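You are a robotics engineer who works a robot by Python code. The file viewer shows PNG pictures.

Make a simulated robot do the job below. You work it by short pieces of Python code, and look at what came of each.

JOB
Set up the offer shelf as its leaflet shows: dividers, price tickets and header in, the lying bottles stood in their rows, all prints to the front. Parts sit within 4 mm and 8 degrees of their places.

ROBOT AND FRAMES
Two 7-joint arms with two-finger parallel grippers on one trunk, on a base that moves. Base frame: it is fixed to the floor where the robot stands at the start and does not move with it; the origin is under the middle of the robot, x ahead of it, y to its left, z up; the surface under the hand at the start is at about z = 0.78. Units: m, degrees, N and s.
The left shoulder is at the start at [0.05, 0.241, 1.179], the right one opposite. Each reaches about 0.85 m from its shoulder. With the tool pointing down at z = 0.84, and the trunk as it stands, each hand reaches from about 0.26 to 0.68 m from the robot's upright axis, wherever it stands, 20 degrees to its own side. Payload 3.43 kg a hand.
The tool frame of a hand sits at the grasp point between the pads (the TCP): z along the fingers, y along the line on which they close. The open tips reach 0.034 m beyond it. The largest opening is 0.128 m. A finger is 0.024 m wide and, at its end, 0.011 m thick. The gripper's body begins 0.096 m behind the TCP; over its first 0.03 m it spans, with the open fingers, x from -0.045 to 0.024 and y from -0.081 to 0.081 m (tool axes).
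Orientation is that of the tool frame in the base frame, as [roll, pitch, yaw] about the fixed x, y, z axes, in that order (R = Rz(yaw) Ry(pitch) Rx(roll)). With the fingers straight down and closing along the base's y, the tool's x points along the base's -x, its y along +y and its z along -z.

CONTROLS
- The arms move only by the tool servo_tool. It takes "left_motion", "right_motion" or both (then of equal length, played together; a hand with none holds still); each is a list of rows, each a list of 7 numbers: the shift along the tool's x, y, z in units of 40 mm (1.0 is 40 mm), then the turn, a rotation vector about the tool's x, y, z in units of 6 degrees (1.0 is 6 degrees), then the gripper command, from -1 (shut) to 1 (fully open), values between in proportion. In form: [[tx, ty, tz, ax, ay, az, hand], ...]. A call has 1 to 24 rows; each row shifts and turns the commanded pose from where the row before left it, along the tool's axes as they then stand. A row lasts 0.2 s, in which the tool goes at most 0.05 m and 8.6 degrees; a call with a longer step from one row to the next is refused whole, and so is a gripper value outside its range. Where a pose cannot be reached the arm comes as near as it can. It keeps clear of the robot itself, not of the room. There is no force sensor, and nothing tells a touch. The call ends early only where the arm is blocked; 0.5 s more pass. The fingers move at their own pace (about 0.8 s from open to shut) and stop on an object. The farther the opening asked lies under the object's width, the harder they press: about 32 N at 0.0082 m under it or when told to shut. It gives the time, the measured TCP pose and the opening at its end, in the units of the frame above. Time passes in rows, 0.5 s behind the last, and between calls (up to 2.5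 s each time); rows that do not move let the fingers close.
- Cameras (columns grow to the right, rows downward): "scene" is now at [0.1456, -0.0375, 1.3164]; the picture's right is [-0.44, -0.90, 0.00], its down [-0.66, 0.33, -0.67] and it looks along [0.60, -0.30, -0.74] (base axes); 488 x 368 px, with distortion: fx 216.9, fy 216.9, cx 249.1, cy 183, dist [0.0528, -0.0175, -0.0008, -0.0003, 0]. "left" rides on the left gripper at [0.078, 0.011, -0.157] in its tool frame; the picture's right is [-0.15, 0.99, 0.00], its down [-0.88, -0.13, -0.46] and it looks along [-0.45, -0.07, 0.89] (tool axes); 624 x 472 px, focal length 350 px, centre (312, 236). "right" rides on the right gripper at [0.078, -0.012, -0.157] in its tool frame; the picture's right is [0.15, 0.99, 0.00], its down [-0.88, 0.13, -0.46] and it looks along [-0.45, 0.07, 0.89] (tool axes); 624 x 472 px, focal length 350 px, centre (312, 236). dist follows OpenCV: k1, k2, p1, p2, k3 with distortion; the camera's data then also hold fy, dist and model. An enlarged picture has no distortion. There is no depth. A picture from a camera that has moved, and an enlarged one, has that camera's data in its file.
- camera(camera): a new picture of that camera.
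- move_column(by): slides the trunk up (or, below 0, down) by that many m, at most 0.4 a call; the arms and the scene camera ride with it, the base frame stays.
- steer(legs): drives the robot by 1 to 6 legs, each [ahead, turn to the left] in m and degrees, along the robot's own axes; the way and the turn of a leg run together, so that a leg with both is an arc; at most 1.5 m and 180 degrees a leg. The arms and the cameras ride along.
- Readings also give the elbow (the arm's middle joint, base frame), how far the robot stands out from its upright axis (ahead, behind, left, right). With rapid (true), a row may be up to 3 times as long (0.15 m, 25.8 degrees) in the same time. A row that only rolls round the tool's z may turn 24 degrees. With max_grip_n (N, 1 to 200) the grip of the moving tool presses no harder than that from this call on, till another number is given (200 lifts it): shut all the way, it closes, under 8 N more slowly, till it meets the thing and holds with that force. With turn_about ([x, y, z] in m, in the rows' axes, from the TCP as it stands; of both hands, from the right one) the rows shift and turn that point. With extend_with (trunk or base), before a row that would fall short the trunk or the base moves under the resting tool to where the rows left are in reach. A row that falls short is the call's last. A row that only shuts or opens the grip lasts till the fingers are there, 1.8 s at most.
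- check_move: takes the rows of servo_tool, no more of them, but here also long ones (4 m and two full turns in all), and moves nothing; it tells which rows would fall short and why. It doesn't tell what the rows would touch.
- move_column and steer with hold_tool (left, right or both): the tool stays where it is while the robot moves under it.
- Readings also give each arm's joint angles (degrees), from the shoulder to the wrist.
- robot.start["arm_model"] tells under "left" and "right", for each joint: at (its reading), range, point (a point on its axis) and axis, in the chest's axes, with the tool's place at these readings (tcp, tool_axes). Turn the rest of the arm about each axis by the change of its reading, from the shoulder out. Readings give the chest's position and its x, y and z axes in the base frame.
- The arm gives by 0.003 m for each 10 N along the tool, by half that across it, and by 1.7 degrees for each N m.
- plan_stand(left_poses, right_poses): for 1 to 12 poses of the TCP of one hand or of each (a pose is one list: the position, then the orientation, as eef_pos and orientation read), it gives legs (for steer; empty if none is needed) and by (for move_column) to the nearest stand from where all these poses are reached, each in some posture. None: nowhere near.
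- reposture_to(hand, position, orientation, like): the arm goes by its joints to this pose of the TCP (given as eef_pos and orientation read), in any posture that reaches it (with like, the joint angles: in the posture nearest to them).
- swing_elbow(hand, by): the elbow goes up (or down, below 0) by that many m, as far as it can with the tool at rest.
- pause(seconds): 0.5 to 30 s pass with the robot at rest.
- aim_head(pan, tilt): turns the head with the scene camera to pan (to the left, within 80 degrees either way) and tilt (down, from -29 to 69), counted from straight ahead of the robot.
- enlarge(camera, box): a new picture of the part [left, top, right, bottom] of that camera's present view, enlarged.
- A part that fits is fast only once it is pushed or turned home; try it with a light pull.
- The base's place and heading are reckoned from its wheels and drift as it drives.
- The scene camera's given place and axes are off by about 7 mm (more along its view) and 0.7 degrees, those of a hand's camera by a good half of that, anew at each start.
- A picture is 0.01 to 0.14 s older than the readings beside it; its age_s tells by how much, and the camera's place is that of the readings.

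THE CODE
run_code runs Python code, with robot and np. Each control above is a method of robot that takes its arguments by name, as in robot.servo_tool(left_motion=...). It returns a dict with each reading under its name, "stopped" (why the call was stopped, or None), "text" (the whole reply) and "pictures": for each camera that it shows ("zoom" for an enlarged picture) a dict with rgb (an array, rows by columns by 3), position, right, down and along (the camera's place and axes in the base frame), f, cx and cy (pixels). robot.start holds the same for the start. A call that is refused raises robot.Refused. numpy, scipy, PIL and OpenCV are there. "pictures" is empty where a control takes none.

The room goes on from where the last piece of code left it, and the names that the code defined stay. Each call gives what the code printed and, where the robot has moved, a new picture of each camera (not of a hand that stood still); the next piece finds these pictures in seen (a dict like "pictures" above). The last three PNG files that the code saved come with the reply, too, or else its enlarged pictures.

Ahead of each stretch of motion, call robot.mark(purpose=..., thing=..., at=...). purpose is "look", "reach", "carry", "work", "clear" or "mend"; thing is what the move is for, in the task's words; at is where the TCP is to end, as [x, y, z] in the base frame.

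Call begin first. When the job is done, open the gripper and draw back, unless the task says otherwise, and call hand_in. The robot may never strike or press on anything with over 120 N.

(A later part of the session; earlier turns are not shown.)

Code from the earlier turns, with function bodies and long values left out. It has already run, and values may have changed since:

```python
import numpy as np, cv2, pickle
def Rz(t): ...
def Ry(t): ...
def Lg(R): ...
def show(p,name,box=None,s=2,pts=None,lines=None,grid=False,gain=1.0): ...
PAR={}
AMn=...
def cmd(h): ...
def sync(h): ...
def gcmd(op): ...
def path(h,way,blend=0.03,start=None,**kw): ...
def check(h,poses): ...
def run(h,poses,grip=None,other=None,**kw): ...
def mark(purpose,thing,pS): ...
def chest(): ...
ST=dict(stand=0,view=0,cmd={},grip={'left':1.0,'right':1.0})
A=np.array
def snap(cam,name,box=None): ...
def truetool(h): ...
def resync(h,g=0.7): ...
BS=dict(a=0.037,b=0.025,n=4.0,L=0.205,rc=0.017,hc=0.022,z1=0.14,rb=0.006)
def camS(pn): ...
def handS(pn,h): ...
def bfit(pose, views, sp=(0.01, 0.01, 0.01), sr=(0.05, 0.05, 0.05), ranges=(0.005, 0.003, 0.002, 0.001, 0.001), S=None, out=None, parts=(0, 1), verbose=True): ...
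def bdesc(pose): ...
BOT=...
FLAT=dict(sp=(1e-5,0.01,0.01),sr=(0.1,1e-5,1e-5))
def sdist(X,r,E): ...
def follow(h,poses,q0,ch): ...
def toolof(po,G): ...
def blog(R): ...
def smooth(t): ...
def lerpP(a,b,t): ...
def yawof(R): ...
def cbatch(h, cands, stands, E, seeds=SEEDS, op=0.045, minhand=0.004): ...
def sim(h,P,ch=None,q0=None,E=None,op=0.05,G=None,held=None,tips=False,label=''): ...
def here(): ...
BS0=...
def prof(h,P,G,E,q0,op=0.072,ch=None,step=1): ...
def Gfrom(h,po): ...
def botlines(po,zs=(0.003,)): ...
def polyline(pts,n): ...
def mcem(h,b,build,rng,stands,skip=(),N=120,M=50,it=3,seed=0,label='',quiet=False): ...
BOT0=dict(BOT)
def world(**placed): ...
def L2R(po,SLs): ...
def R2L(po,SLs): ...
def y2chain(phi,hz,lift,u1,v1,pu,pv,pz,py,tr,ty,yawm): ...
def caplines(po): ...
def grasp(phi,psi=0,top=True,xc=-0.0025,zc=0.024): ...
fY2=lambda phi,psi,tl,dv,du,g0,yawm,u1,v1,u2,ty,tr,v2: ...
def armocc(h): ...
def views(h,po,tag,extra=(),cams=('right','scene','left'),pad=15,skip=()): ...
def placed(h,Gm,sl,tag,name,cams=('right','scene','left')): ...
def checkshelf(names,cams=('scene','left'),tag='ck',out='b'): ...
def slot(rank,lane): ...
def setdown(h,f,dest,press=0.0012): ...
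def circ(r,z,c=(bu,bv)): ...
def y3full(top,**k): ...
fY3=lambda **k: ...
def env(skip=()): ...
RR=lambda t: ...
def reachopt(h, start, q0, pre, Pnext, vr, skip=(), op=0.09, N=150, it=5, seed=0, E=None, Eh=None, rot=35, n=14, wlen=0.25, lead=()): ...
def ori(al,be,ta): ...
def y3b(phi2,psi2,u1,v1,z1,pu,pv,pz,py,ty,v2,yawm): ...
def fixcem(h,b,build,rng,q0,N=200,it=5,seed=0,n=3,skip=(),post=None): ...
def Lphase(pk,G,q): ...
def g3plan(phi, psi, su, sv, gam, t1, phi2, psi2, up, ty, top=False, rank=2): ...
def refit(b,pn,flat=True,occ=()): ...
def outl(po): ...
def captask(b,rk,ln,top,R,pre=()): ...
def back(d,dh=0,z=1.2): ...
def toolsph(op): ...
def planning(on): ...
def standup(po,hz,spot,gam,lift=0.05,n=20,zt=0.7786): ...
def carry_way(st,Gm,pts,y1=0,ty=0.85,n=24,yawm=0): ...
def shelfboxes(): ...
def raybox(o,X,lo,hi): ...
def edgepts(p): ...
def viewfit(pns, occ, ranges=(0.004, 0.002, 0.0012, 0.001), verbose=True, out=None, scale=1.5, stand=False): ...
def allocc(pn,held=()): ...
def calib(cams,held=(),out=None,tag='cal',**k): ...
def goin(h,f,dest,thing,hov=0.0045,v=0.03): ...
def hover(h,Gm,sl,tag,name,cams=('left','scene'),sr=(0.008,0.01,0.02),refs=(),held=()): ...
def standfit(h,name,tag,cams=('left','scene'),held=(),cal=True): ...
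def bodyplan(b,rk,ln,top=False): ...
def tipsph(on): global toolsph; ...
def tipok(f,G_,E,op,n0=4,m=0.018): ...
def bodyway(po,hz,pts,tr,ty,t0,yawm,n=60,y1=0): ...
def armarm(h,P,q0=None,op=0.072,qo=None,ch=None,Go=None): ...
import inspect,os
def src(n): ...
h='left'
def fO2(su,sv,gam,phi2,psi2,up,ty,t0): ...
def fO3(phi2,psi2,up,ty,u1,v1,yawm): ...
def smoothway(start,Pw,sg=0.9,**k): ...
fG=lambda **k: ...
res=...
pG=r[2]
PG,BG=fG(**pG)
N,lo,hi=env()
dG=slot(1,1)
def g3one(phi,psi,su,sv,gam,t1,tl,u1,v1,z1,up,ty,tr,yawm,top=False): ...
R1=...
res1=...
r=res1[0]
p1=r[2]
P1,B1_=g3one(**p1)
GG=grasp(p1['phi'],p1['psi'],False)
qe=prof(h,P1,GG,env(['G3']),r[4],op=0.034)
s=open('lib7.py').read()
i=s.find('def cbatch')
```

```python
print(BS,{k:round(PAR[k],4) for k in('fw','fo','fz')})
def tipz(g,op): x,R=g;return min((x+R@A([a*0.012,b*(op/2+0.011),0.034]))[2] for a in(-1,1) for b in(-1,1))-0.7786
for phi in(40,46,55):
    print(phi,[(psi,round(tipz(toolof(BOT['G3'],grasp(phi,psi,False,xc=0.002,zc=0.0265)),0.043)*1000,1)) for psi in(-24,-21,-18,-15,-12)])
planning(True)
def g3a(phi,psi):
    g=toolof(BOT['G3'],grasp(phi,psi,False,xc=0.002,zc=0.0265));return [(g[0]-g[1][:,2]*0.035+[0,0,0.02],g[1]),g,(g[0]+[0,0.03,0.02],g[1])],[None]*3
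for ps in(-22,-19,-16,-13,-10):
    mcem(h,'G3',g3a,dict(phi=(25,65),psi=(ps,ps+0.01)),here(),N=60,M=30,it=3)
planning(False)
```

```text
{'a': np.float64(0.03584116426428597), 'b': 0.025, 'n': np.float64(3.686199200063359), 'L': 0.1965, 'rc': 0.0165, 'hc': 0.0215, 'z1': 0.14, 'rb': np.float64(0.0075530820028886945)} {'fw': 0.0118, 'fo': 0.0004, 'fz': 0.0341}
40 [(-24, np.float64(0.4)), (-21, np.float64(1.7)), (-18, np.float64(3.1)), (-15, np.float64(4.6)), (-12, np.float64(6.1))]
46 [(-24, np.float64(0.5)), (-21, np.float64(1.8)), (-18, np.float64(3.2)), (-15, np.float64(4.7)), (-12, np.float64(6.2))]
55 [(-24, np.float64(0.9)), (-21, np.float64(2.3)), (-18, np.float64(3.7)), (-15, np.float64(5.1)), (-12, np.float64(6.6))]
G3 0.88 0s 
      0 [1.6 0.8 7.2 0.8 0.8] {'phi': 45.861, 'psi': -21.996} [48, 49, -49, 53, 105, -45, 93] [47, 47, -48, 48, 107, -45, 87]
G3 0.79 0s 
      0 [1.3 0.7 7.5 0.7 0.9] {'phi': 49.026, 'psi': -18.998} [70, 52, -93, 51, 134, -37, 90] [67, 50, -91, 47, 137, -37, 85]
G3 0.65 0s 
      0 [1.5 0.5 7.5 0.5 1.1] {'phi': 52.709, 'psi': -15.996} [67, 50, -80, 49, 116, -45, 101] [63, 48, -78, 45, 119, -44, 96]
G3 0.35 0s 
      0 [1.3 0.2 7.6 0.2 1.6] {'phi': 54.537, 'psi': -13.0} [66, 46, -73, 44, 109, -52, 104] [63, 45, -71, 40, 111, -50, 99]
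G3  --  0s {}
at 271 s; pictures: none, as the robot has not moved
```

```python
phiG,psiG=46.,-20.
GG=grasp(phiG,psiG,False,xc=0.002,zc=0.0265);gG=toolof(BOT['G3'],GG)
preG=(gG[0]-gG[1][:,2]*0.045+[0,0.012,0.022],gG[1]);print(gG[0],preG[0])
sync(h);c0=cmd(h);ret=(c0[0]-c0[1][:,2]*0.04,c0[1])
q0=np.radians(ST['r']['left_joint angles']);qs,em=follow(h,[lerpP(c0,ret,t) for t in(0.5,1)],q0,chest())
pG2=dict(pG,phi=phiG,psi=psiG);PG,BG=fG(**pG2)
ws=[]
for sd in range(3):
    ws.append(reachopt(h,ret,qs[-1],preG,[gG]+PG[2:8],[((0.05,0.16),(0.1,0.26),(1.05,1.16)),((0.26,0.38),(0.14,0.3),(0.92,1.1))],skip=['G3'],op=0.045,seed=sd,Eh=env(),it=7,N=200,n=18,rot=30))
E=env()
for w in ws:
    T=path(h,[ret]+w,blend=[0.02,0.05,0.05],v=0.045,ramp=1.5,rampout=3)
    qe=sim(h,T[1:],E=E,op=0.044,tips=True,q0=q0)
```

```text
[0.3234 0.0149 0.8228] [0.3212 0.06   0.8753]
reach 0.55 [1.3 0.8 5.2 0.6 0.9] rows 16 [ 107.   63. -123.   68.   94.  -65.  106.] [[0.16, 0.21, 1.12, 0.34, -0.69, 20.47, 15.78], [0.26, 0.21, 1.1, 0.89, 12.04, -13.08, -23.19]]
reach 0.55 [1.3 0.8 4.9 0.6 1.1] rows 16 [ 108.   63. -126.   68.   96.  -64.  105.] [[0.14, 0.2, 1.14, 0.29, -1.8, 10.38, 14.92], [0.27, 0.21, 1.1, 0.46, -3.05, 19.01, 3.33]]
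reach 0.54 [1.2 0.8 4.8 0.6 0.8] rows 16 [ 109.   63. -127.   68.   96.  -64.  105.] [[0.16, 0.23, 1.1, 0.75, 27.75, -12.31, -12.75], [0.26, 0.23, 1.02, 1.0, 29.83, -14.19, -25.45]]
 n 18 err 0.0000 q [68, 57, -89, 55, 138, -37, 84] {'arm': (0.0602, ('wrist', 'panel', 17)), 'hand': (0.0163, ('tip', 'panel', 8)), 'self': (0.2533, 0), 'jm': (22.8366, (6, 7)), 'ext': (0.0509, 17)}
 n 18 err 0.0000 q [68, 57, -91, 55, 140, -37, 83] {'arm': (0.0604, ('wrist', 'panel', 17)), 'hand': (0.0229, ('body', 'panel', 17)), 'self': (0.2427, 4), 'jm': (20.9917, (6, 7)), 'ext': (0.0509, 17)}
 n 18 err 0.0000 q [69, 57, -92, 55, 140, -37, 83] {'arm': (0.0604, ('wrist', 'panel', 17)), 'hand': (0.0188, ('tip', 'O2c', 0)), 'self': (0.2406, 4), 'jm': (19.5659, (6, 7)), 'ext': (0.0509, 17)}
at 271 s; pictures: none, as the robot has not moved
```

```python
w=ws[1]
w2=[(w[0][0]+[-0.01,0.01,0],w[0][1]),(w[1][0]+[0.01,0.015,0],w[1][1]),(preG[0]+[0.004,0.05,0.055],lerpP(w[1],preG,0.85)[1]),preG]
T=path(h,[ret]+w2,blend=[0.02,0.05,0.05,0.03],v=0.045,ramp=1.5,rampout=3.5)
prof(h,T,None,E,q0,op=0.044);print(check(h,T))
```

```text
0 [ 0.097 -0.126  1.043] hand  -1 tip    O2c    arm 126 jm 30 [98, 12, -96, 52, 89, -85, 58]
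1 [ 0.095 -0.101  1.073] hand  23 tip    O2c    arm 136 jm 27 [101, 18, -94, 60, 90, -88, 63]
2 [ 0.1   -0.059  1.083] hand  29 tip    B2c    arm 129 jm 26 [103, 28, -93, 72, 92, -89, 71]
3 [ 0.104 -0.017  1.092] hand  44 tip    B2c    arm 130 jm 25 [104, 37, -91, 82, 94, -90, 78]
4 [0.109 0.025 1.102] hand  48 body   hdr    arm 137 jm 25 [105, 45, -90, 90, 97, -90, 83]
5 [0.113 0.067 1.111] hand  51 body   hdr    arm 148 jm 24 [106, 54, -89, 96, 99, -91, 87]
6 [0.117 0.109 1.121] hand  64 body   hdr    arm 154 jm 23 [107, 62, -87, 101, 102, -92, 90]
7 [0.122 0.151 1.13 ] hand  61 finger hdr    arm 171 jm 22 [108, 71, -86, 105, 105, -93, 92]
8 [0.135 0.191 1.137] hand  52 finger hdr    arm 193 jm 20 [109, 78, -85, 105, 109, -95, 91]
9 [0.171 0.212 1.13 ] hand  39 tip    panel  arm 202 jm 21 [107, 81, -85, 97, 111, -94, 85]
10 [0.213 0.218 1.119] hand  27 tip    panel  arm 201 jm 21 [104, 79, -87, 85, 115, -94, 76]
11 [0.253 0.221 1.105] hand  39 tip    panel  arm 175 jm 20 [102, 75, -88, 70, 118, -95, 68]
12 [0.283 0.211 1.078] hand  58 tip    panel  arm 146 jm 24 [97, 72, -89, 60, 123, -91, 65]
13 [0.294 0.19  1.046] hand  52 tip    panel  arm 146 jm 33 [92, 72, -90, 60, 126, -82, 68]
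14 [0.303 0.168 1.014] hand  57 tip    panel  arm 151 jm 35 [87, 71, -91, 61, 129, -72, 72]
15 [0.311 0.146 0.982] hand  64 finger panel  arm 152 jm 32 [83, 70, -92, 61, 132, -63, 76]
16 [0.32  0.124 0.95 ] hand  61 body   panel  arm 123 jm 29 [78, 67, -92, 60, 135, -53, 79]
17 [0.324 0.097 0.916] hand  39 body   panel  arm  93 jm 26 [74, 63, -92, 59, 138, -45, 81]
18 [0.323 0.077 0.894] hand  29 body   panel  arm  74 jm 25 [71, 60, -92, 57, 139, -40, 82]
19 [0.322 0.064 0.88 ] hand  24 body   panel  arm  64 jm 24 [69, 58, -92, 55, 140, -37, 83]
20 [0.321 0.06  0.875] hand  23 body   panel  arm  60 jm 24 [69, 57, -92, 55, 140, -37, 83]
err 3.2946646846240263e-06
every row is in reach
at 271 s; pictures: scene
```

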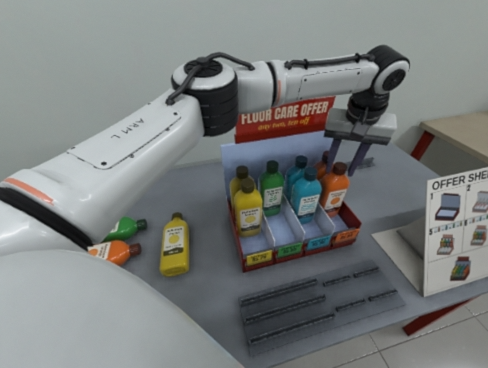

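```python
ret=(c0[0]-c0[1][:,2]*0.058,c0[1])
w2=[(w[0][0]+[-0.01,0.02,0],w[0][1]),(w[1][0]+[0.015,0.025,0],w[1][1]),(preG[0]+[0.006,0.05,0.055],lerpP(w[1],preG,0.85)[1]),(preG[0]+[0.003,0,0],preG[1])]
T=path(h,[ret]+w2,blend=[0.015,0.05,0.05,0.03],v=0.045,ramp=2,rampout=3.5);print(len(T),[p.round(3).tolist() for p,R in T[:4]])
sim(h,T[2:],E=E,op=0.044,tips=True,q0=q0)
mark('reach','green bottle',gG[0])
run(h,T,[gcmd(0.044)]*len(T))
calib(['scene','right']);checkshelf(['Y3','B2','O2'],cams=('scene','right'))
po=BOT['G3'];V=views(h,po,'g3',skip=['G3'],cams=('left',))
f=bfit(po,V,out='a',**FLAT);print(bdesc(f))
f2=bfit(f,V,sp=(0.004,0.004,0.004),sr=(0.05,0.003,0.003),ranges=(0.003,0.002,0.001,0.001));print(bdesc(f2),(bfit.sd[:3]*1000).round(1))
```

```text
22 [[0.098, -0.126, 1.039], [0.092, -0.122, 1.071], [0.093, -0.089, 1.091], [0.098, -0.046, 1.098]]
 n 20 err 0.0000 q [69, 56, -92, 54, 141, -37, 82] {'arm': (0.0634, ('wrist', 'panel', 19)), 'hand': (0.0259, ('body', 'panel', 19)), 'self': (0.2324, 4), 'jm': (19.3761, (6, 10)), 'ext': (0.0483, 19)}
left t=275.5 S [0.3236 0.0599 0.873 ] err mm [-0.6 -0.  -2.3] deg [ 0.1   0.24 -0.43] open 0.0446 q [67.5, 55.5, -89.6, 51.8, 139.9, -38.6, 81.9] elbow [0.11 0.42 1.15] chest [0.158, 0.0227, 1.2209]
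viewfit ['cals'] n [201] med 0.12 [-0.1  0.   0.4 -0.9  0.2 -0.8]
viewfit ['calr'] n [177] med 0.07 [ 0.7  0.8 -0.2 -2.2  2.5 -0.7]
scene Y3 [0.2 0. ] yaw -0.9 sd [0.5 0.4]
scene B2 [ 0.4 -0.4] yaw -0.8 sd [0.7 0.6]
scene O2 [0.3 0. ] yaw 0.7 sd [0.6 0.6]
right Y3 [ 0.5 -1.1] yaw 1.0 sd [2.1 2.4]
right B2 [ 0.6 -1.5] yaw 0.0 sd [1.4 1.5]
right O2 [-0.2 -2. ] yaw 0.5 sd [0.6 0.4]
fit n 71 med mm 0.23 d mm [-0.  -0.9  2.6] deg [-0.43  0.    0.  ]
bottom [ 0.2779 -0.1802  0.8036] capend [0.3294 0.0095 0.8036] az 74.8 elev -0.00
fit n 70 med mm 0.12 d mm [-1.3  0.5  0.5] deg [ 0.03  0.   -0.  ]
bottom [ 0.2776 -0.1795  0.8049] capend [0.3291 0.0101 0.8049] az 74.8 elev -0.00 [1.2 0.5 1. ]
at 275 s; pictures: scene, left, b.png, a.png
```

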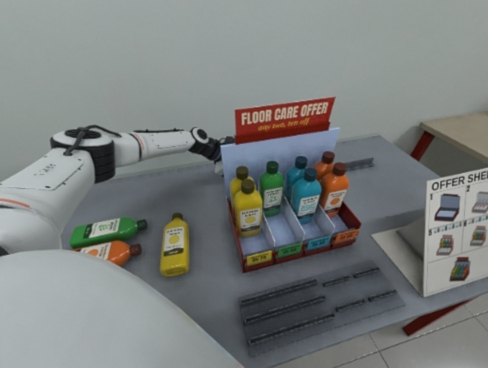

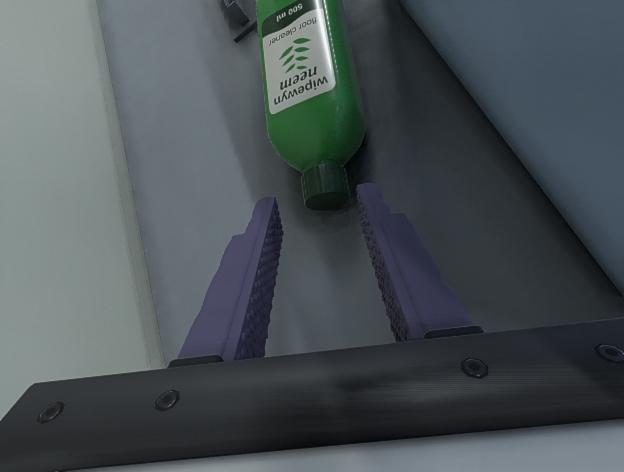

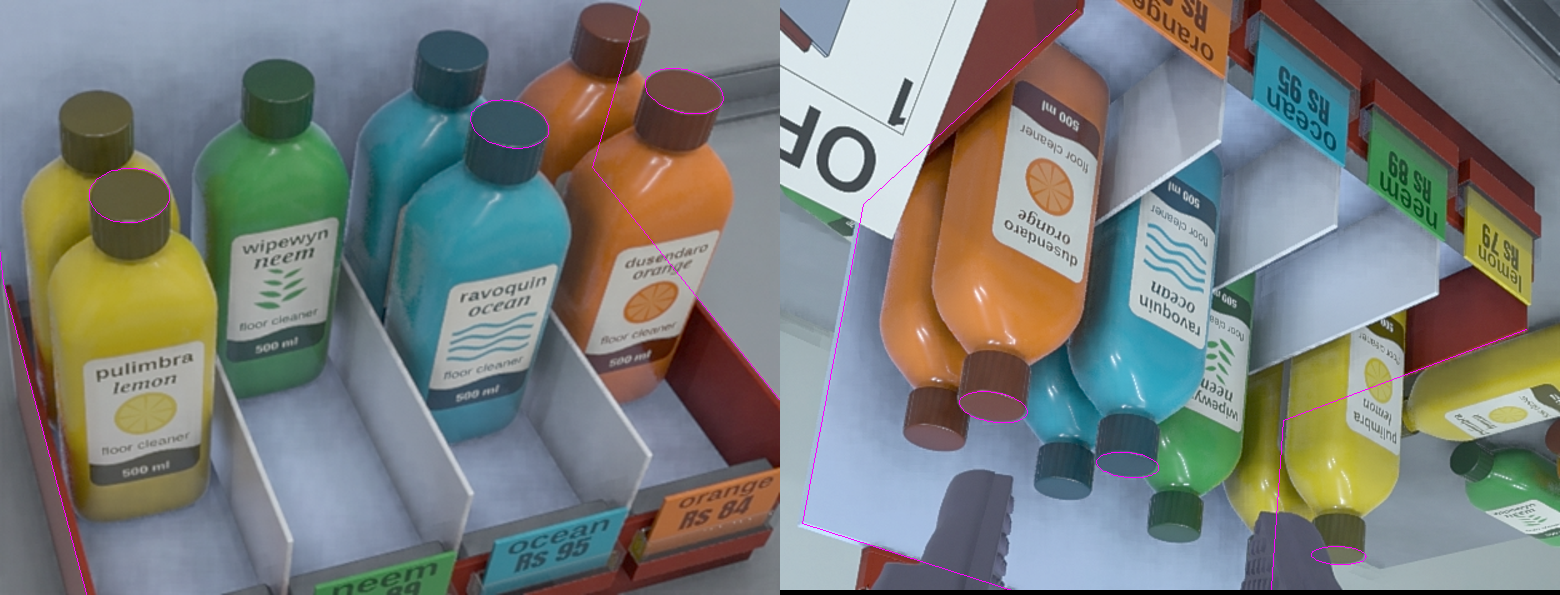

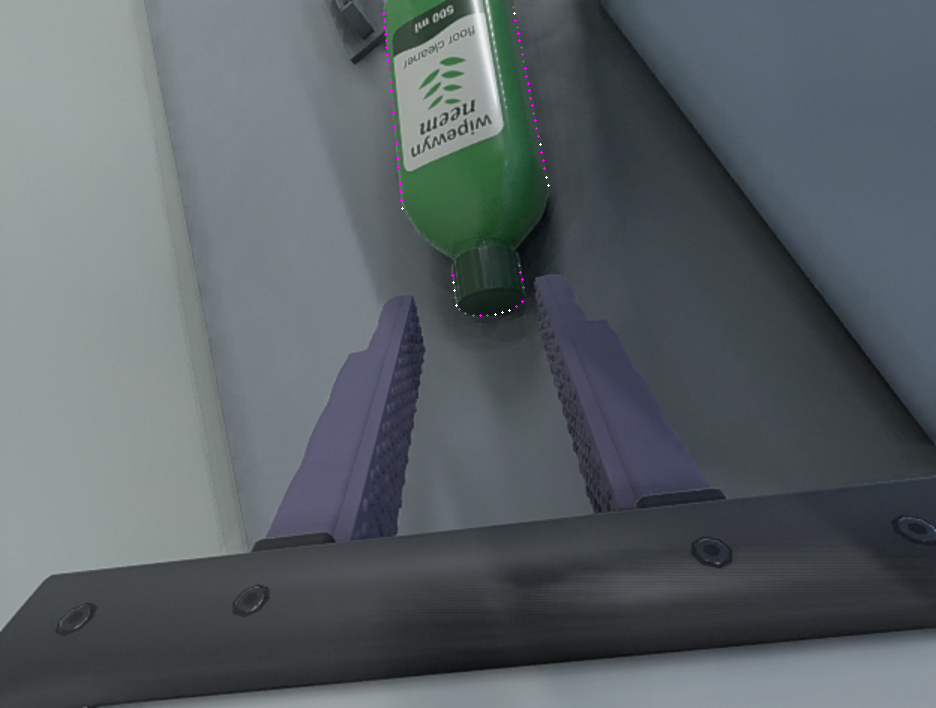

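```python
BOT0['G3']=f2;world();gG=toolof(f2,GG);resync(h,1.0)
T=path(h,[(gG[0]-gG[1][:,2]*0.03+[0,0,0.002],gG[1]),(gG[0]-gG[1][:,2]*0.002+[0,0,0.0015],gG[1])],blend=0.01,v=0.015,ramp=1.5,rampout=2.5);print(len(T),check(h,T))
run(h,T,gcmd(0.0445))
V=views(h,f2,'g3b',skip=['G3'],cams=('left',))
f=bfit(f2,V,sp=(0.002,0.003,0.003),sr=(0.03,0.003,0.003),ranges=(0.003,0.002,0.001,0.001),out='a');print(bdesc(f),(bfit.sd[:3]*1000).round(1))
g2=toolof(f,GG);x,R=truetool(h);d=g2[0]-x;print('to go tool',(R.T@d*1000).round(1),'S',(d*1000).round(1),'tip',tipz((x,R),0.0445)-(f[0][2]-0.8036))
```

```text
6 every row is in reach
left t=276.9 S [0.3259 0.0189 0.8264] err mm [ 2.1 -0.5 -0.6] deg [ 0.02 -0.25  0.06] open 0.0446 q [61.1, 42.1, -80.3, 34.2, 137.2, -40.6, 76.5] elbow [0.09 0.36 1.1 ] chest [0.158, 0.0226, 1.2211]
fit n 83 med mm 0.39 d mm [ 3.  -1.9 -1.5] deg [ 0.69 -0.02  0.  ]
bottom [ 0.2778 -0.1811  0.8019] capend [0.3316 0.0079 0.8019] az 74.1 elev 0.02 [1.1 0.5 1.1]
to go tool [-1.7  0.5  5.9] S [ 0.7 -3.1 -5.3] tip 0.007236838739429041
at 277 s; pictures: scene, left, a.png
```

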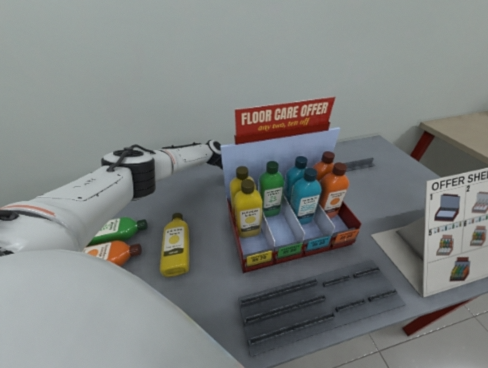

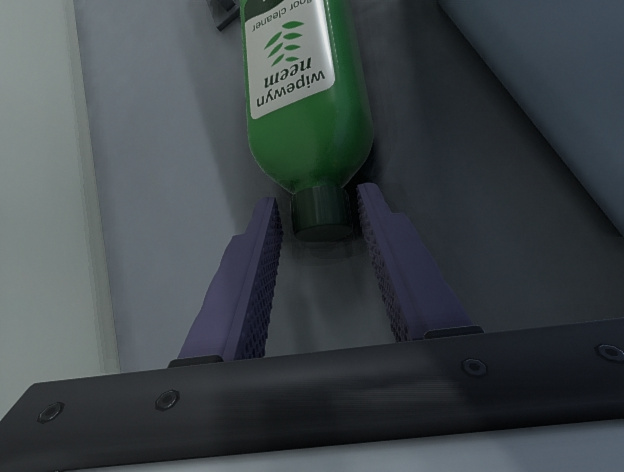

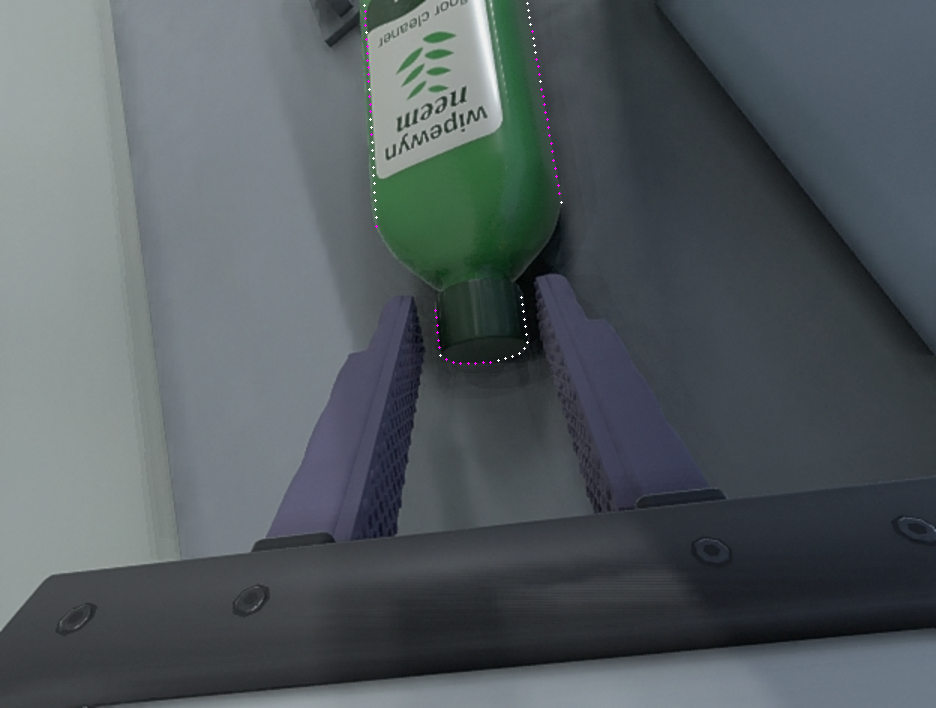

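```python
snap('left','gz',[220,90,420,270]);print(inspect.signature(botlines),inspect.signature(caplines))
show('gz','a',s=1.6,gain=2.6,lines=caplines(f2));show('gz','b',s=1.6,gain=2.6)
snap('left','gz2',[170,0,470,270]);o=handS('gz2','left')
ff=bfit(f2,{'gz2':o},sp=(0.002,0.003,0.003),sr=(0.01,0.003,0.003),ranges=(0.002,0.0015,0.001,0.001),out='c');print(bdesc(ff),(bfit.sd[:3]*1000).round(1))
```

```text
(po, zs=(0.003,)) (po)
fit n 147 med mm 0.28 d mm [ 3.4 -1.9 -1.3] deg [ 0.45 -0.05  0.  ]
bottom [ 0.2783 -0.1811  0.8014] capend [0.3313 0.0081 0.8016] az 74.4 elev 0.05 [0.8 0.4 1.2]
at 277 s; pictures: a.png, b.png, c.png
```

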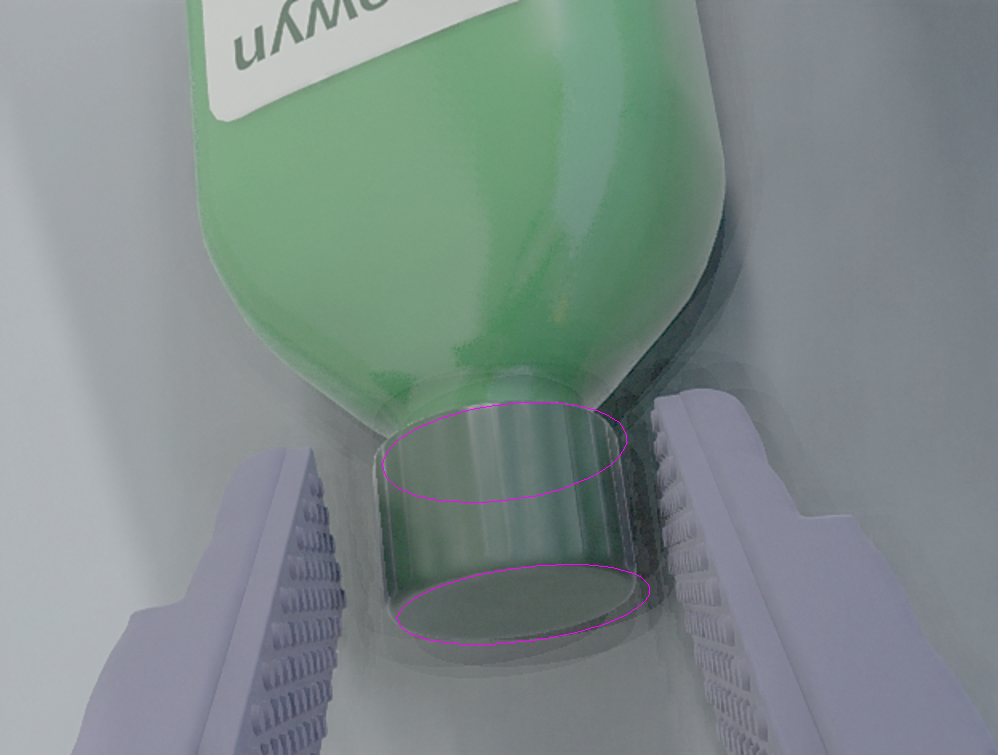

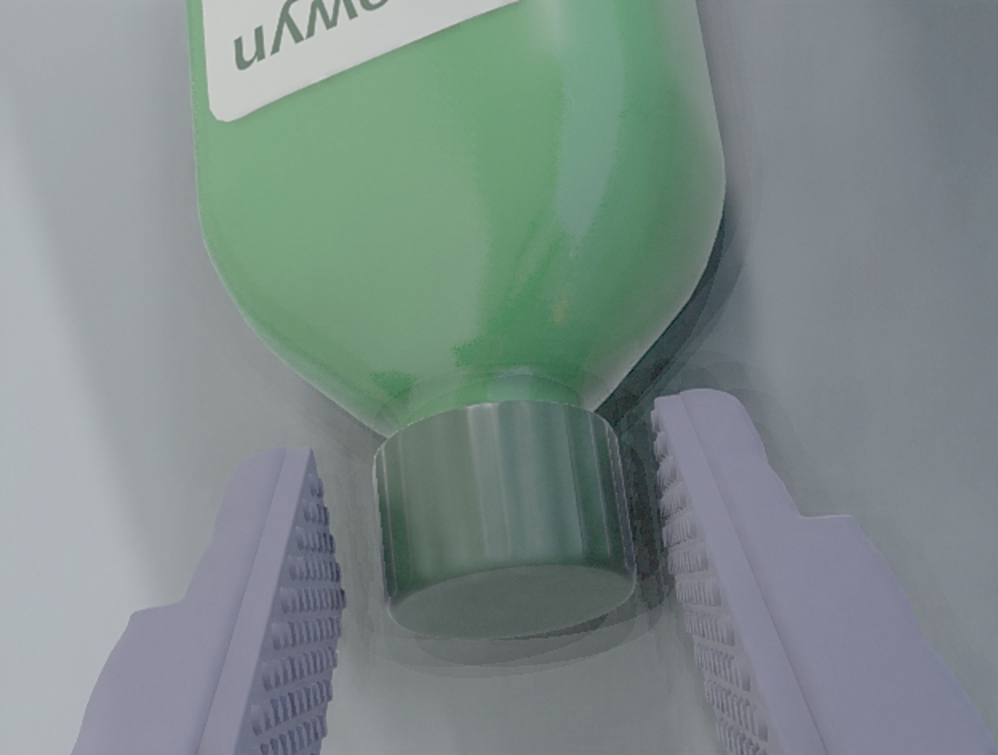

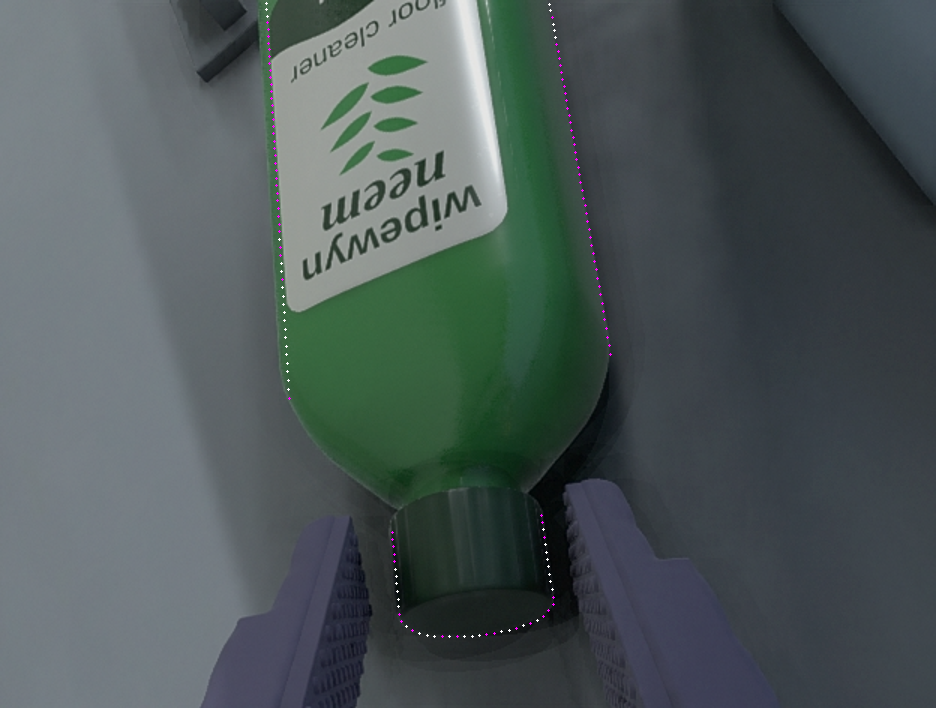

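```python
c=camS('gz');f=(f2[0]-c['right']*0.0016-c['down']*0.0004+c['along']*0.0008,f2[1])
show('gz','a',s=1.2,gain=2.6,lines=caplines(f))
g2=toolof(f,GG);x,R=truetool(h);d=g2[0]+[0,0,0.0005]-x;print('to go tool',(R.T@d*1000).round(1),'S',(d*1000).round(1),'tip',tipz((x+d,R),0.0445)-(f[0][2]-0.8036))
resync(h,1.0);pc,Rc=cmd(h);tg=(pc+d,Rc)
run(h,[tg,tg],[gcmd(0.041),-1])
snap('left','gz',[220,90,420,270]);show('gz','b',s=1.6,gain=2.6,lines=caplines(f))
```

```text
to go tool [0.5 0.6 2.7] S [-0.6 -2.1 -1.7] tip 0.002422559424915427
left t=278.0 S [0.3261 0.0173 0.8248] err mm [0.7 0.6 0.1] deg [-0.33  0.22 -0.  ] open 0.0325 q [60.7, 41.5, -79.7, 33.2, 137.7, -40.8, 75.7] elbow [0.09 0.36 1.1 ] chest [0.158, 0.0228, 1.2211]
at 278 s; pictures: scene, left, a.png, b.png
```

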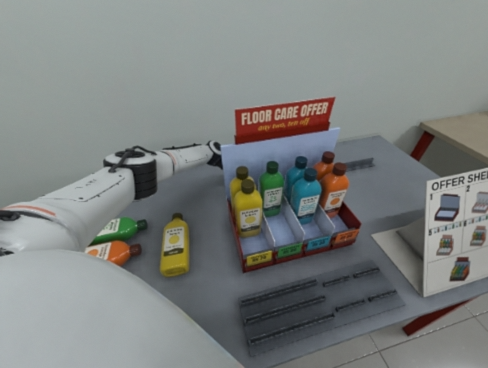

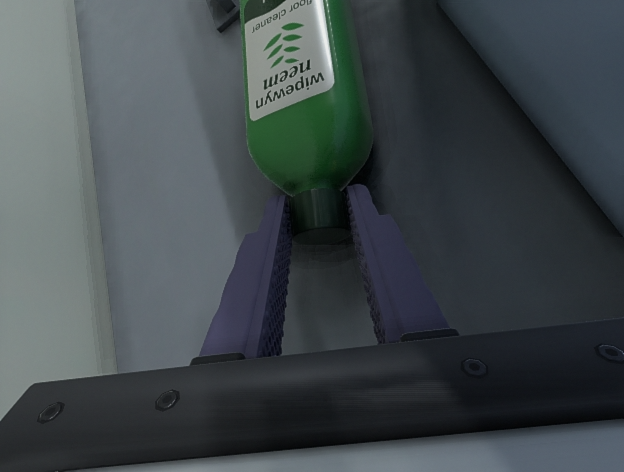

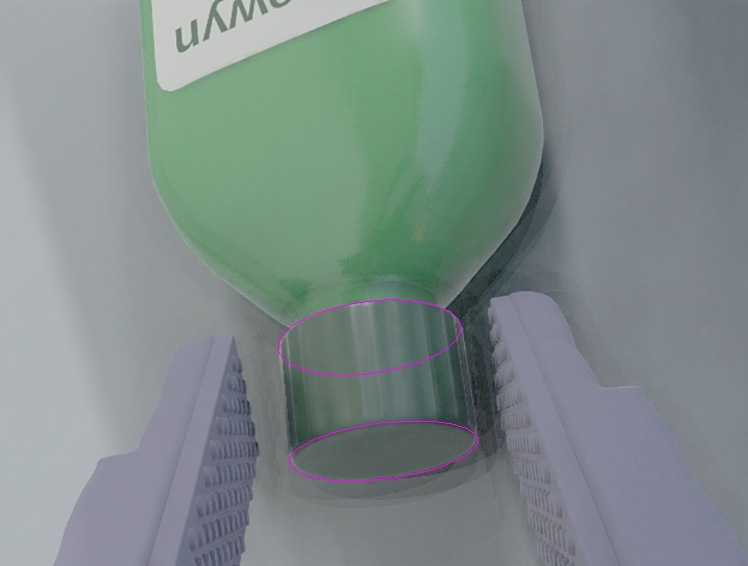

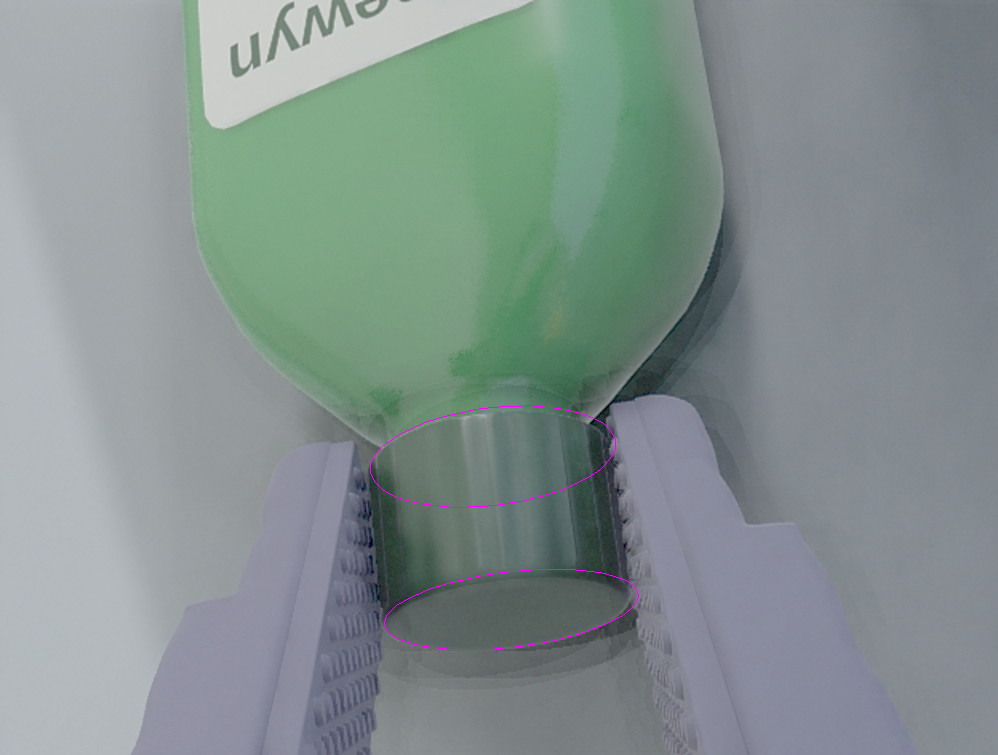

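```python
BOT0['G3']=f;world();Gm=Gfrom(h,f);resync(h,1.0);q0=np.radians(ST['r']['left_joint angles'])
from scipy.interpolate import PchipInterpolator as PCH
def g3poses(su,sv,gam,t1,tl,u1,v1,z1,y1,y2,y3,up,tr,v2,ne=10,n=18):
    po=BOT['G3'];x,R=po;e0=x+R[:,0]*BS['b'];e1=A([su,sv,e0[2]]);Bs=[]
    for t in np.linspace(0,1,ne+1)[1:]:
        s=t**1.3;a=0.08*min(1,t*6)+0.92*max(0,(t-t1)/(1-t1));R2=Rz(np.radians(gam*smooth((t-0.3)/0.7)))@R@Ry(-np.radians(90-tl)*a);Bs.append((e0+(e1-e0)*s-R2[:,0]*BS['b'],R2))
    bp=Bs[-1];cm=A([0,0,0.186]);c0=bp[0]+bp[1]@cm;y0=yawof(R@Ry(-np.pi/2))+gam
    pts=A([c0,[c0[0]+(u1-c0[0])*0.15,c0[1]+(v1-c0[1])*0.3+0.005,0.186+0.85],[u1,v1,z1+0.186],[dG[0][0]-up,v2,1.106],[dG[0][0]-up,dG[0][1],1.106],[dG[0][0]-0.06,dG[0][1],1.1],[dG[0][0]-0.006,dG[0][1],1.096]])
    L=np.r_[0,np.cumsum(np.linalg.norm(np.diff(pts,axis=0),axis=1))];L/=L[-1];Y=PCH(L[[0,2,3,4,5,6]],[y0,y1,y2,y3,y3*0.2,0])
    for p,f in polyline(pts,n):
        R2=Rz(np.radians(Y(f)))@Ry(np.radians(tl)*(1-smooth(f/tr)));Bs.append((p-R2@cm,R2))
    return Bs
def g3b(**k):
    Bs=g3poses(**k);return [cmd(h)]+[toolof(b,Gm) for b in Bs]+[toolof(dG,Gm)],[None]+Bs+[None]
def fixcem2(h,b,build,rng,q0,N=250,it=7,seed=0,n=2,jmw=15.,cl=0.022,skipk=2,op=0.034):
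    # like fixcem, but asks for true margins: joints, and hand and load against the shelf
    E=env([b]);nt=[i for i,n_ in enumerate(E[0]) if n_ not in('table',)];Eo=([E[0][i] for i in nt],E[1][nt],E[2][nt]);TS,TN=toolsph(op)
    rg=np.random.default_rng(seed);ks=list(rng);lo=A([rng[k][0] for k in ks],float);hi=A([rng[k][1] for k in ks],float);X=rg.uniform(0,1,(N,len(ks)));allr=[]
    for k in range(it):
        ps=[dict(zip(ks,lo+(hi-lo)*x)) for x in X];C=[build(**p) for p in ps]
        for r in cbatch(h,C,here(),E,A([q0]),minhand=-1):
            P,B=C[r[1]];Y=np.concatenate([TS[:,:3]@R.T+x for x,R in P[skipk:-1]]);hc=sdist(Y,np.tile(TS[:,3],len(P[skipk:-1])),Eo).min()
            Bs=[BS0[:,:3]@b_[1].T+b_[0] for b_ in B[skipk:-4] if b_ is not None];bc=sdist(np.concatenate(Bs),np.tile(BS0[:,3],len(Bs)),Eo).min()
            tm=A([(r[3][0]-0.6)*30/jmw,r[3][1]*1.4,r[3][2],r[3][3]*2,hc/cl,bc/0.02]);L=sum(max(np.linalg.norm(P[i+1][0]-P[i][0])/0.045,np.degrees(np.linalg.norm(Lg(P[i+1][1]@P[i][1].T)))/8) for i in range(len(P)-1))
            allr.append((min(1,tm.min())+0.02*np.minimum(tm,1.5).sum()-0.004*L,X[r[1]],ps[r[1]],tm,L,r[5]))
        allr.sort(key=lambda r:-r[0]);allr=allr[:10]
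        if not allr: X=rg.uniform(0,1,(N,len(ks)));continue
        el=A([r[1] for r in allr]);X=np.clip(el[rg.integers(len(el),size=N)]+rg.normal(0,0.17/(1+k*0.5),(N,len(ks))),0,1)
    for r in allr[:n]: print(b,round(r[0],2),r[3].round(2),'rows %.0f'%r[4],{k:round(float(v),3) for k,v in r[2].items()},np.degrees(r[5]).round(0).astype(int).tolist())
    return allr
Rg=dict(su=(0.26,0.4),sv=(0.15,0.36),gam=(-70,10),t1=(0,0.4),tl=(4,18),u1=(0.1,0.25),v1=(0.25,0.34),z1=(0.87,0.94),y1=(-20,80),y2=(-20,70),y3=(-10,30),up=(0.09,0.12),tr=(0.2,0.6),v2=(0.19,0.25))
rs=[]
for sd in range(3): rs+=fixcem2(h,'G3',g3b,Rg,q0,seed=sd,n=1,it=9)[:1]
```

```text
G3 0.09 [0.08 1.26 1.51 1.12 1.49 1.15] rows 30 {'su': 0.36, 'sv': 0.311, 'gam': -4.107, 't1': 0.189, 'tl': 17.795, 'u1': 0.115, 'v1': 0.261, 'z1': 0.94, 'y1': 54.817, 'y2': 59.254, 'y3': 24.283, 'up': 0.097, 'tr': 0.486, 'v2': 0.19} [118, 33, -128, 124, 57, -83, 126]
G3 0.37 [0.41 0.74 0.42 1.12 0.73 0.73] rows 31 {'su': 0.4, 'sv': 0.295, 'gam': 5.039, 't1': 0.0, 'tl': 9.431, 'u1': 0.198, 'v1': 0.257, 'z1': 0.891, 'y1': 30.791, 'y2': 41.6, 'y3': 14.833, 'up': 0.111, 'tr': 0.2, 'v2': 0.191} [117, 34, -126, 124, 56, -84, 125]
G3 0.13 [0.12 1.26 1.23 1.12 1.43 1.15] rows 31 {'su': 0.35, 'sv': 0.294, 'gam': -18.922, 't1': 0.229, 'tl': 17.091, 'u1': 0.182, 'v1': 0.34, 'z1': 0.907, 'y1': 66.877, 'y2': 57.759, 'y3': 14.388, 'up': 0.098, 'tr': 0.564, 'v2': 0.204} [119, 32, -129, 124, 57, -82, 127]
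at 278 s; pictures: none, as the robot has not moved
```

```python
for r in (rs[2],rs[0]):
    P,B=g3b(**r[2]);prof(h,P[9:-1],Gm,env(['G3']),follow(h,P[:10],q0,chest())[0][-1],op=0.034);print(check(h,P[1:]))
```

```text
0 [0.362 0.277 0.983] hand  31 cam    panel  held   4 table  tilt 26 arm  75 jm 33 [105, 71, -114, 81, 73, -77, 104]
1 [0.354 0.312 0.988] hand  33 cam    panel  held   2 table  tilt 17 arm  78 jm 31 [107, 75, -116, 89, 64, -82, 107]
2 [0.34  0.317 1.025] hand  50 cam    panel  held  39 table  tilt 17 arm  84 jm 25 [111, 76, -114, 92, 65, -90, 109]
3 [0.324 0.321 1.059] hand  59 cam    hdr    held  64 Y1c    tilt 15 arm  97 jm 17 [115, 76, -113, 95, 65, -98, 111]
4 [0.286 0.322 1.072] hand  60 cam    hdr    held  51 Y1c    tilt 13 arm 103 jm 10 [117, 77, -112, 103, 65, -105, 117]
5 [0.248 0.323 1.086] hand  76 cam    hdr    held  55 Y1s    tilt 11 arm 118 jm  3 [118, 77, -111, 111, 67, -112, 124]
6 [0.21  0.325 1.099] hand  76 body   hdr    held  62 Y1     tilt  9 arm 136 jm  1 [136, 73, -129, 117, 74, -114, 132]
7 [0.172 0.326 1.111] hand  85 body   hdr    held  75 Y1     tilt  6 arm 156 jm  2 [150, 66, -145, 124, 83, -112, 141]
8 [0.14  0.303 1.114] hand  83 body   hdr    held  78 Y1     tilt  4 arm 167 jm  4 [146, 57, -141, 126, 90, -111, 149]
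9 [0.108 0.278 1.116] hand  97 body   hdr    held  80 Y1     tilt  2 arm 188 jm  5 [142, 49, -137, 126, 97, -110, 157]
10 [0.075 0.254 1.117] hand 119 body   hdr    held  66 tray   tilt  1 arm 218 jm  6 [139, 41, -132, 126, 103, -109, 162]
11 [0.043 0.23  1.12 ] hand 108 tip    Y3c    held  47 tray   tilt  0 arm 250 jm  6 [137, 33, -128, 125, 108, -108, 166]
12 [0.01  0.206 1.122] hand 104 tip    Y3c    held  30 tray   tilt  0 arm 269 jm  3 [135, 26, -124, 124, 112, -107, 169]
13 [-0.012  0.178  1.123] hand 106 tip    Y3c    held  23 tray   tilt  0 arm 279 jm  3 [134, 20, -121, 120, 114, -107, 169]
14 [-0.013  0.14   1.123] hand 106 tip    Y3c    held  23 tray   tilt  0 arm 277 jm  9 [132, 16, -119, 117, 109, -106, 162]
15 [-0.015  0.104  1.123] hand 112 tip    Y3c    held  23 tray   tilt  0 arm 275 jm 11 [131, 14, -117, 116, 102, -104, 154]
16 [-0.016  0.068  1.123] hand 116 tip    Y3c    held  23 tray   tilt  0 arm 273 jm 15 [131, 14, -115, 117, 94, -100, 144]
17 [-0.004  0.045  1.122] hand 111 tip    Y3c    held  21 tray   tilt  0 arm 268 jm 21 [130, 18, -116, 120, 85, -94, 134]
18 [0.037 0.048 1.116] hand  87 tip    Y3c    held  15 Y3     tilt  0 arm 257 jm 19 [131, 28, -120, 125, 76, -88, 124]
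19 [0.077 0.049 1.113] hand  79 tip    G2c    held  13 G2     tilt  0 arm 237 jm 21 [131, 34, -123, 123, 71, -84, 117]
err 0.00036802297434593403
every row is in reach
0 [0.359 0.296 0.983] hand  40 cam    panel  held   4 table  tilt 26 arm  78 jm 31 [106, 70, -116, 78, 75, -81, 116]
1 [0.36  0.332 0.987] hand  41 cam    panel  held   2 table  tilt 18 arm  80 jm 29 [107, 71, -118, 82, 68, -85, 117]
2 [0.342 0.323 1.02 ] hand  45 cam    panel  held  35 table  tilt 17 arm  79 jm 24 [112, 73, -117, 89, 67, -91, 115]
3 [0.323 0.314 1.053] hand  48 cam    hdr    held  62 Y1c    tilt 15 arm  86 jm 18 [116, 74, -116, 94, 66, -97, 114]
4 [0.29  0.304 1.07 ] hand  49 cam    hdr    held  54 Y1c    tilt 13 arm  91 jm 13 [118, 74, -115, 102, 66, -102, 117]
5 [0.254 0.294 1.083] hand  48 body   hdr    held  57 Y1s    tilt 10 arm 107 jm  7 [119, 73, -115, 110, 66, -108, 121]
6 [0.219 0.283 1.097] hand  38 body   hdr    held  61 Y1     tilt  7 arm 124 jm  2 [120, 70, -114, 116, 69, -113, 126]
7 [0.183 0.273 1.11 ] hand  47 body   hdr    held  65 panel  tilt  4 arm 148 jm  2 [131, 63, -125, 121, 76, -113, 134]
8 [0.148 0.263 1.124] hand  76 body   hdr    held  66 panel  tilt  2 arm 179 jm  1 [136, 56, -128, 124, 84, -114, 141]
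9 [0.113 0.252 1.138] hand  96 tip    panel  held  64 Y2     tilt  0 arm 213 jm  1 [139, 49, -128, 126, 92, -114, 147]
10 [0.08  0.236 1.14 ] hand 111 tip    panel  held  49 Y3     tilt  0 arm 241 jm  1 [137, 42, -125, 126, 98, -114, 154]
11 [0.048 0.215 1.134] hand 107 tip    Y3c    held  29 Y3     tilt  0 arm 252 jm  2 [134, 35, -122, 124, 104, -113, 161]
12 [0.016 0.194 1.128] hand 100 tip    Y3c    held  26 Y3     tilt  0 arm 258 jm  3 [132, 27, -120, 121, 110, -112, 168]
13 [-0.01   0.17   1.123] hand 104 tip    Y3c    held  23 tray   tilt  0 arm 260 jm  1 [129, 21, -118, 117, 113, -111, 171]
14 [-0.011  0.132  1.123] hand 103 tip    Y3c    held  23 tray   tilt  0 arm 254 jm  4 [127, 16, -117, 111, 110, -111, 165]
15 [-0.013  0.096  1.123] hand 109 tip    Y3c    held  23 tray   tilt  0 arm 252 jm  5 [126, 13, -115, 108, 104, -110, 158]
16 [-0.014  0.062  1.123] hand 119 tip    Y3c    held  23 tray   tilt  0 arm 252 jm  9 [126, 12, -114, 109, 97, -106, 148]
17 [-0.001  0.043  1.121] hand 111 tip    Y3c    held  21 tray   tilt  0 arm 250 jm 15 [127, 17, -114, 115, 87, -100, 137]
18 [0.038 0.048 1.116] hand  86 tip    Y3c    held  14 Y3     tilt  0 arm 247 jm 20 [128, 29, -117, 124, 75, -91, 124]
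19 [0.077 0.049 1.113] hand  79 tip    G2c    held  13 G2     tilt  0 arm 230 jm 21 [128, 36, -120, 123, 70, -87, 116]
err 5.997810682521656e-05
every row is in reach
at 278 s; pictures: scene
```

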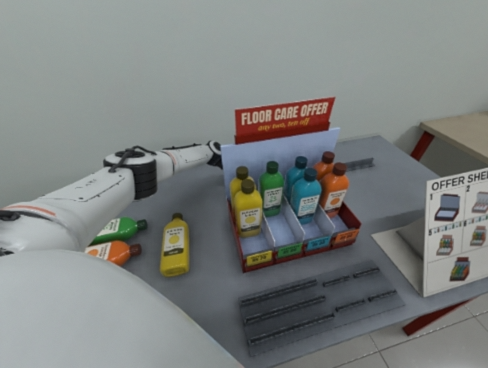

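```python
def g3poses(su,sv,gam,t1,tl,u1,v1,z1,y1,y2,y3,u2,z2,u3,v2,a1,a2,a3,ne=10,n=18):
    po=BOT['G3'];x,R=po;e0=x+R[:,0]*BS['b'];e1=A([su,sv,e0[2]]);Bs=[]
    for t in np.linspace(0,1,ne+1)[1:]:
        s=t**1.3;a=0.08*min(1,t*6)+0.92*max(0,(t-t1)/(1-t1));R2=Rz(np.radians(gam*smooth((t-0.3)/0.7)))@R@Ry(-np.radians(90-tl)*a);Bs.append((e0+(e1-e0)*s-R2[:,0]*BS['b'],R2))
    bp=Bs[-1];cm=A([0,0,0.186]);c0=bp[0]+bp[1]@cm;y0=yawof(R@Ry(-np.pi/2))+gam
    pts=A([c0,[c0[0]+(u1-c0[0])*0.2,c0[1]+(v1-c0[1])*0.4+0.005,0.186+0.845],[u1,v1,z1+0.186],[u2,v2,z2+0.186],[u3,dG[0][1],1.103],[dG[0][0]-0.06,dG[0][1],1.1],[dG[0][0]-0.006,dG[0][1],1.096]])
    L=np.r_[0,np.cumsum(np.linalg.norm(np.diff(pts,axis=0),axis=1))];L/=L[-1];Y=PCH(L[[0,2,3,4,5,6]],[y0,y1,y2,y3,y3*0.15,0]);Tl=PCH(L[[0,2,3,4,5,6]],[tl,a1,a2,a3,a3*0.2,0])
    for p,f in polyline(pts,n):
        R2=Rz(np.radians(Y(f)))@Ry(np.radians(Tl(f)));Bs.append((p-R2@cm,R2))
    return Bs
Rg=dict(su=(0.28,0.39),sv=(0.18,0.36),gam=(-50,10),t1=(0,0.4),tl=(8,17),u1=(0.1,0.22),v1=(0.25,0.36),z1=(0.86,0.93),y1=(10,80),y2=(10,70),y3=(-10,25),u2=(-0.04,0.03),z2=(0.86,0.925),u3=(-0.02,0.015),v2=(0.19,0.28),a1=(5,15),a2=(0,15),a3=(0,10))
rs=[]
for sd in range(3): rs+=fixcem2(h,'G3',g3b,Rg,q0,seed=sd,n=1,it=10)[:1]
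```

```text
G3 0.63 [0.66 0.9  1.13 1.12 0.9  0.64] rows 29 {'su': 0.39, 'sv': 0.271, 'gam': -5.333, 't1': 0.003, 'tl': 11.827, 'u1': 0.211, 'v1': 0.298, 'z1': 0.862, 'y1': 41.394, 'y2': 47.549, 'y3': 9.203, 'u2': 0.03, 'z2': 0.922, 'u3': 0.0, 'v2': 0.206, 'a1': 13.645, 'a2': 12.374, 'a3': 8.235} [118, 33, -128, 124, 57, -83, 126]
G3 0.59 [0.6  0.94 1.16 1.12 1.12 0.61] rows 31 {'su': 0.385, 'sv': 0.34, 'gam': 7.868, 't1': 0.014, 'tl': 10.755, 'u1': 0.22, 'v1': 0.294, 'z1': 0.881, 'y1': 34.152, 'y2': 45.717, 'y3': 18.373, 'u2': 0.028, 'z2': 0.918, 'u3': -0.01, 'v2': 0.199, 'a1': 9.001, 'a2': 11.374, 'a3': 2.58} [118, 33, -128, 124, 57, -83, 126]
G3 0.17 [0.17 1.26 1.34 1.12 1.44 0.82] rows 31 {'su': 0.389, 'sv': 0.278, 'gam': -15.547, 't1': 0.11, 'tl': 16.582, 'u1': 0.203, 'v1': 0.343, 'z1': 0.926, 'y1': 56.322, 'y2': 58.295, 'y3': 17.191, 'u2': 0.03, 'z2': 0.912, 'u3': -0.001, 'v2': 0.222, 'a1': 9.341, 'a2': 10.776, 'a3': 4.108} [123, 29, -133, 124, 59, -78, 129]
at 278 s; pictures: none, as the robot has not moved
```

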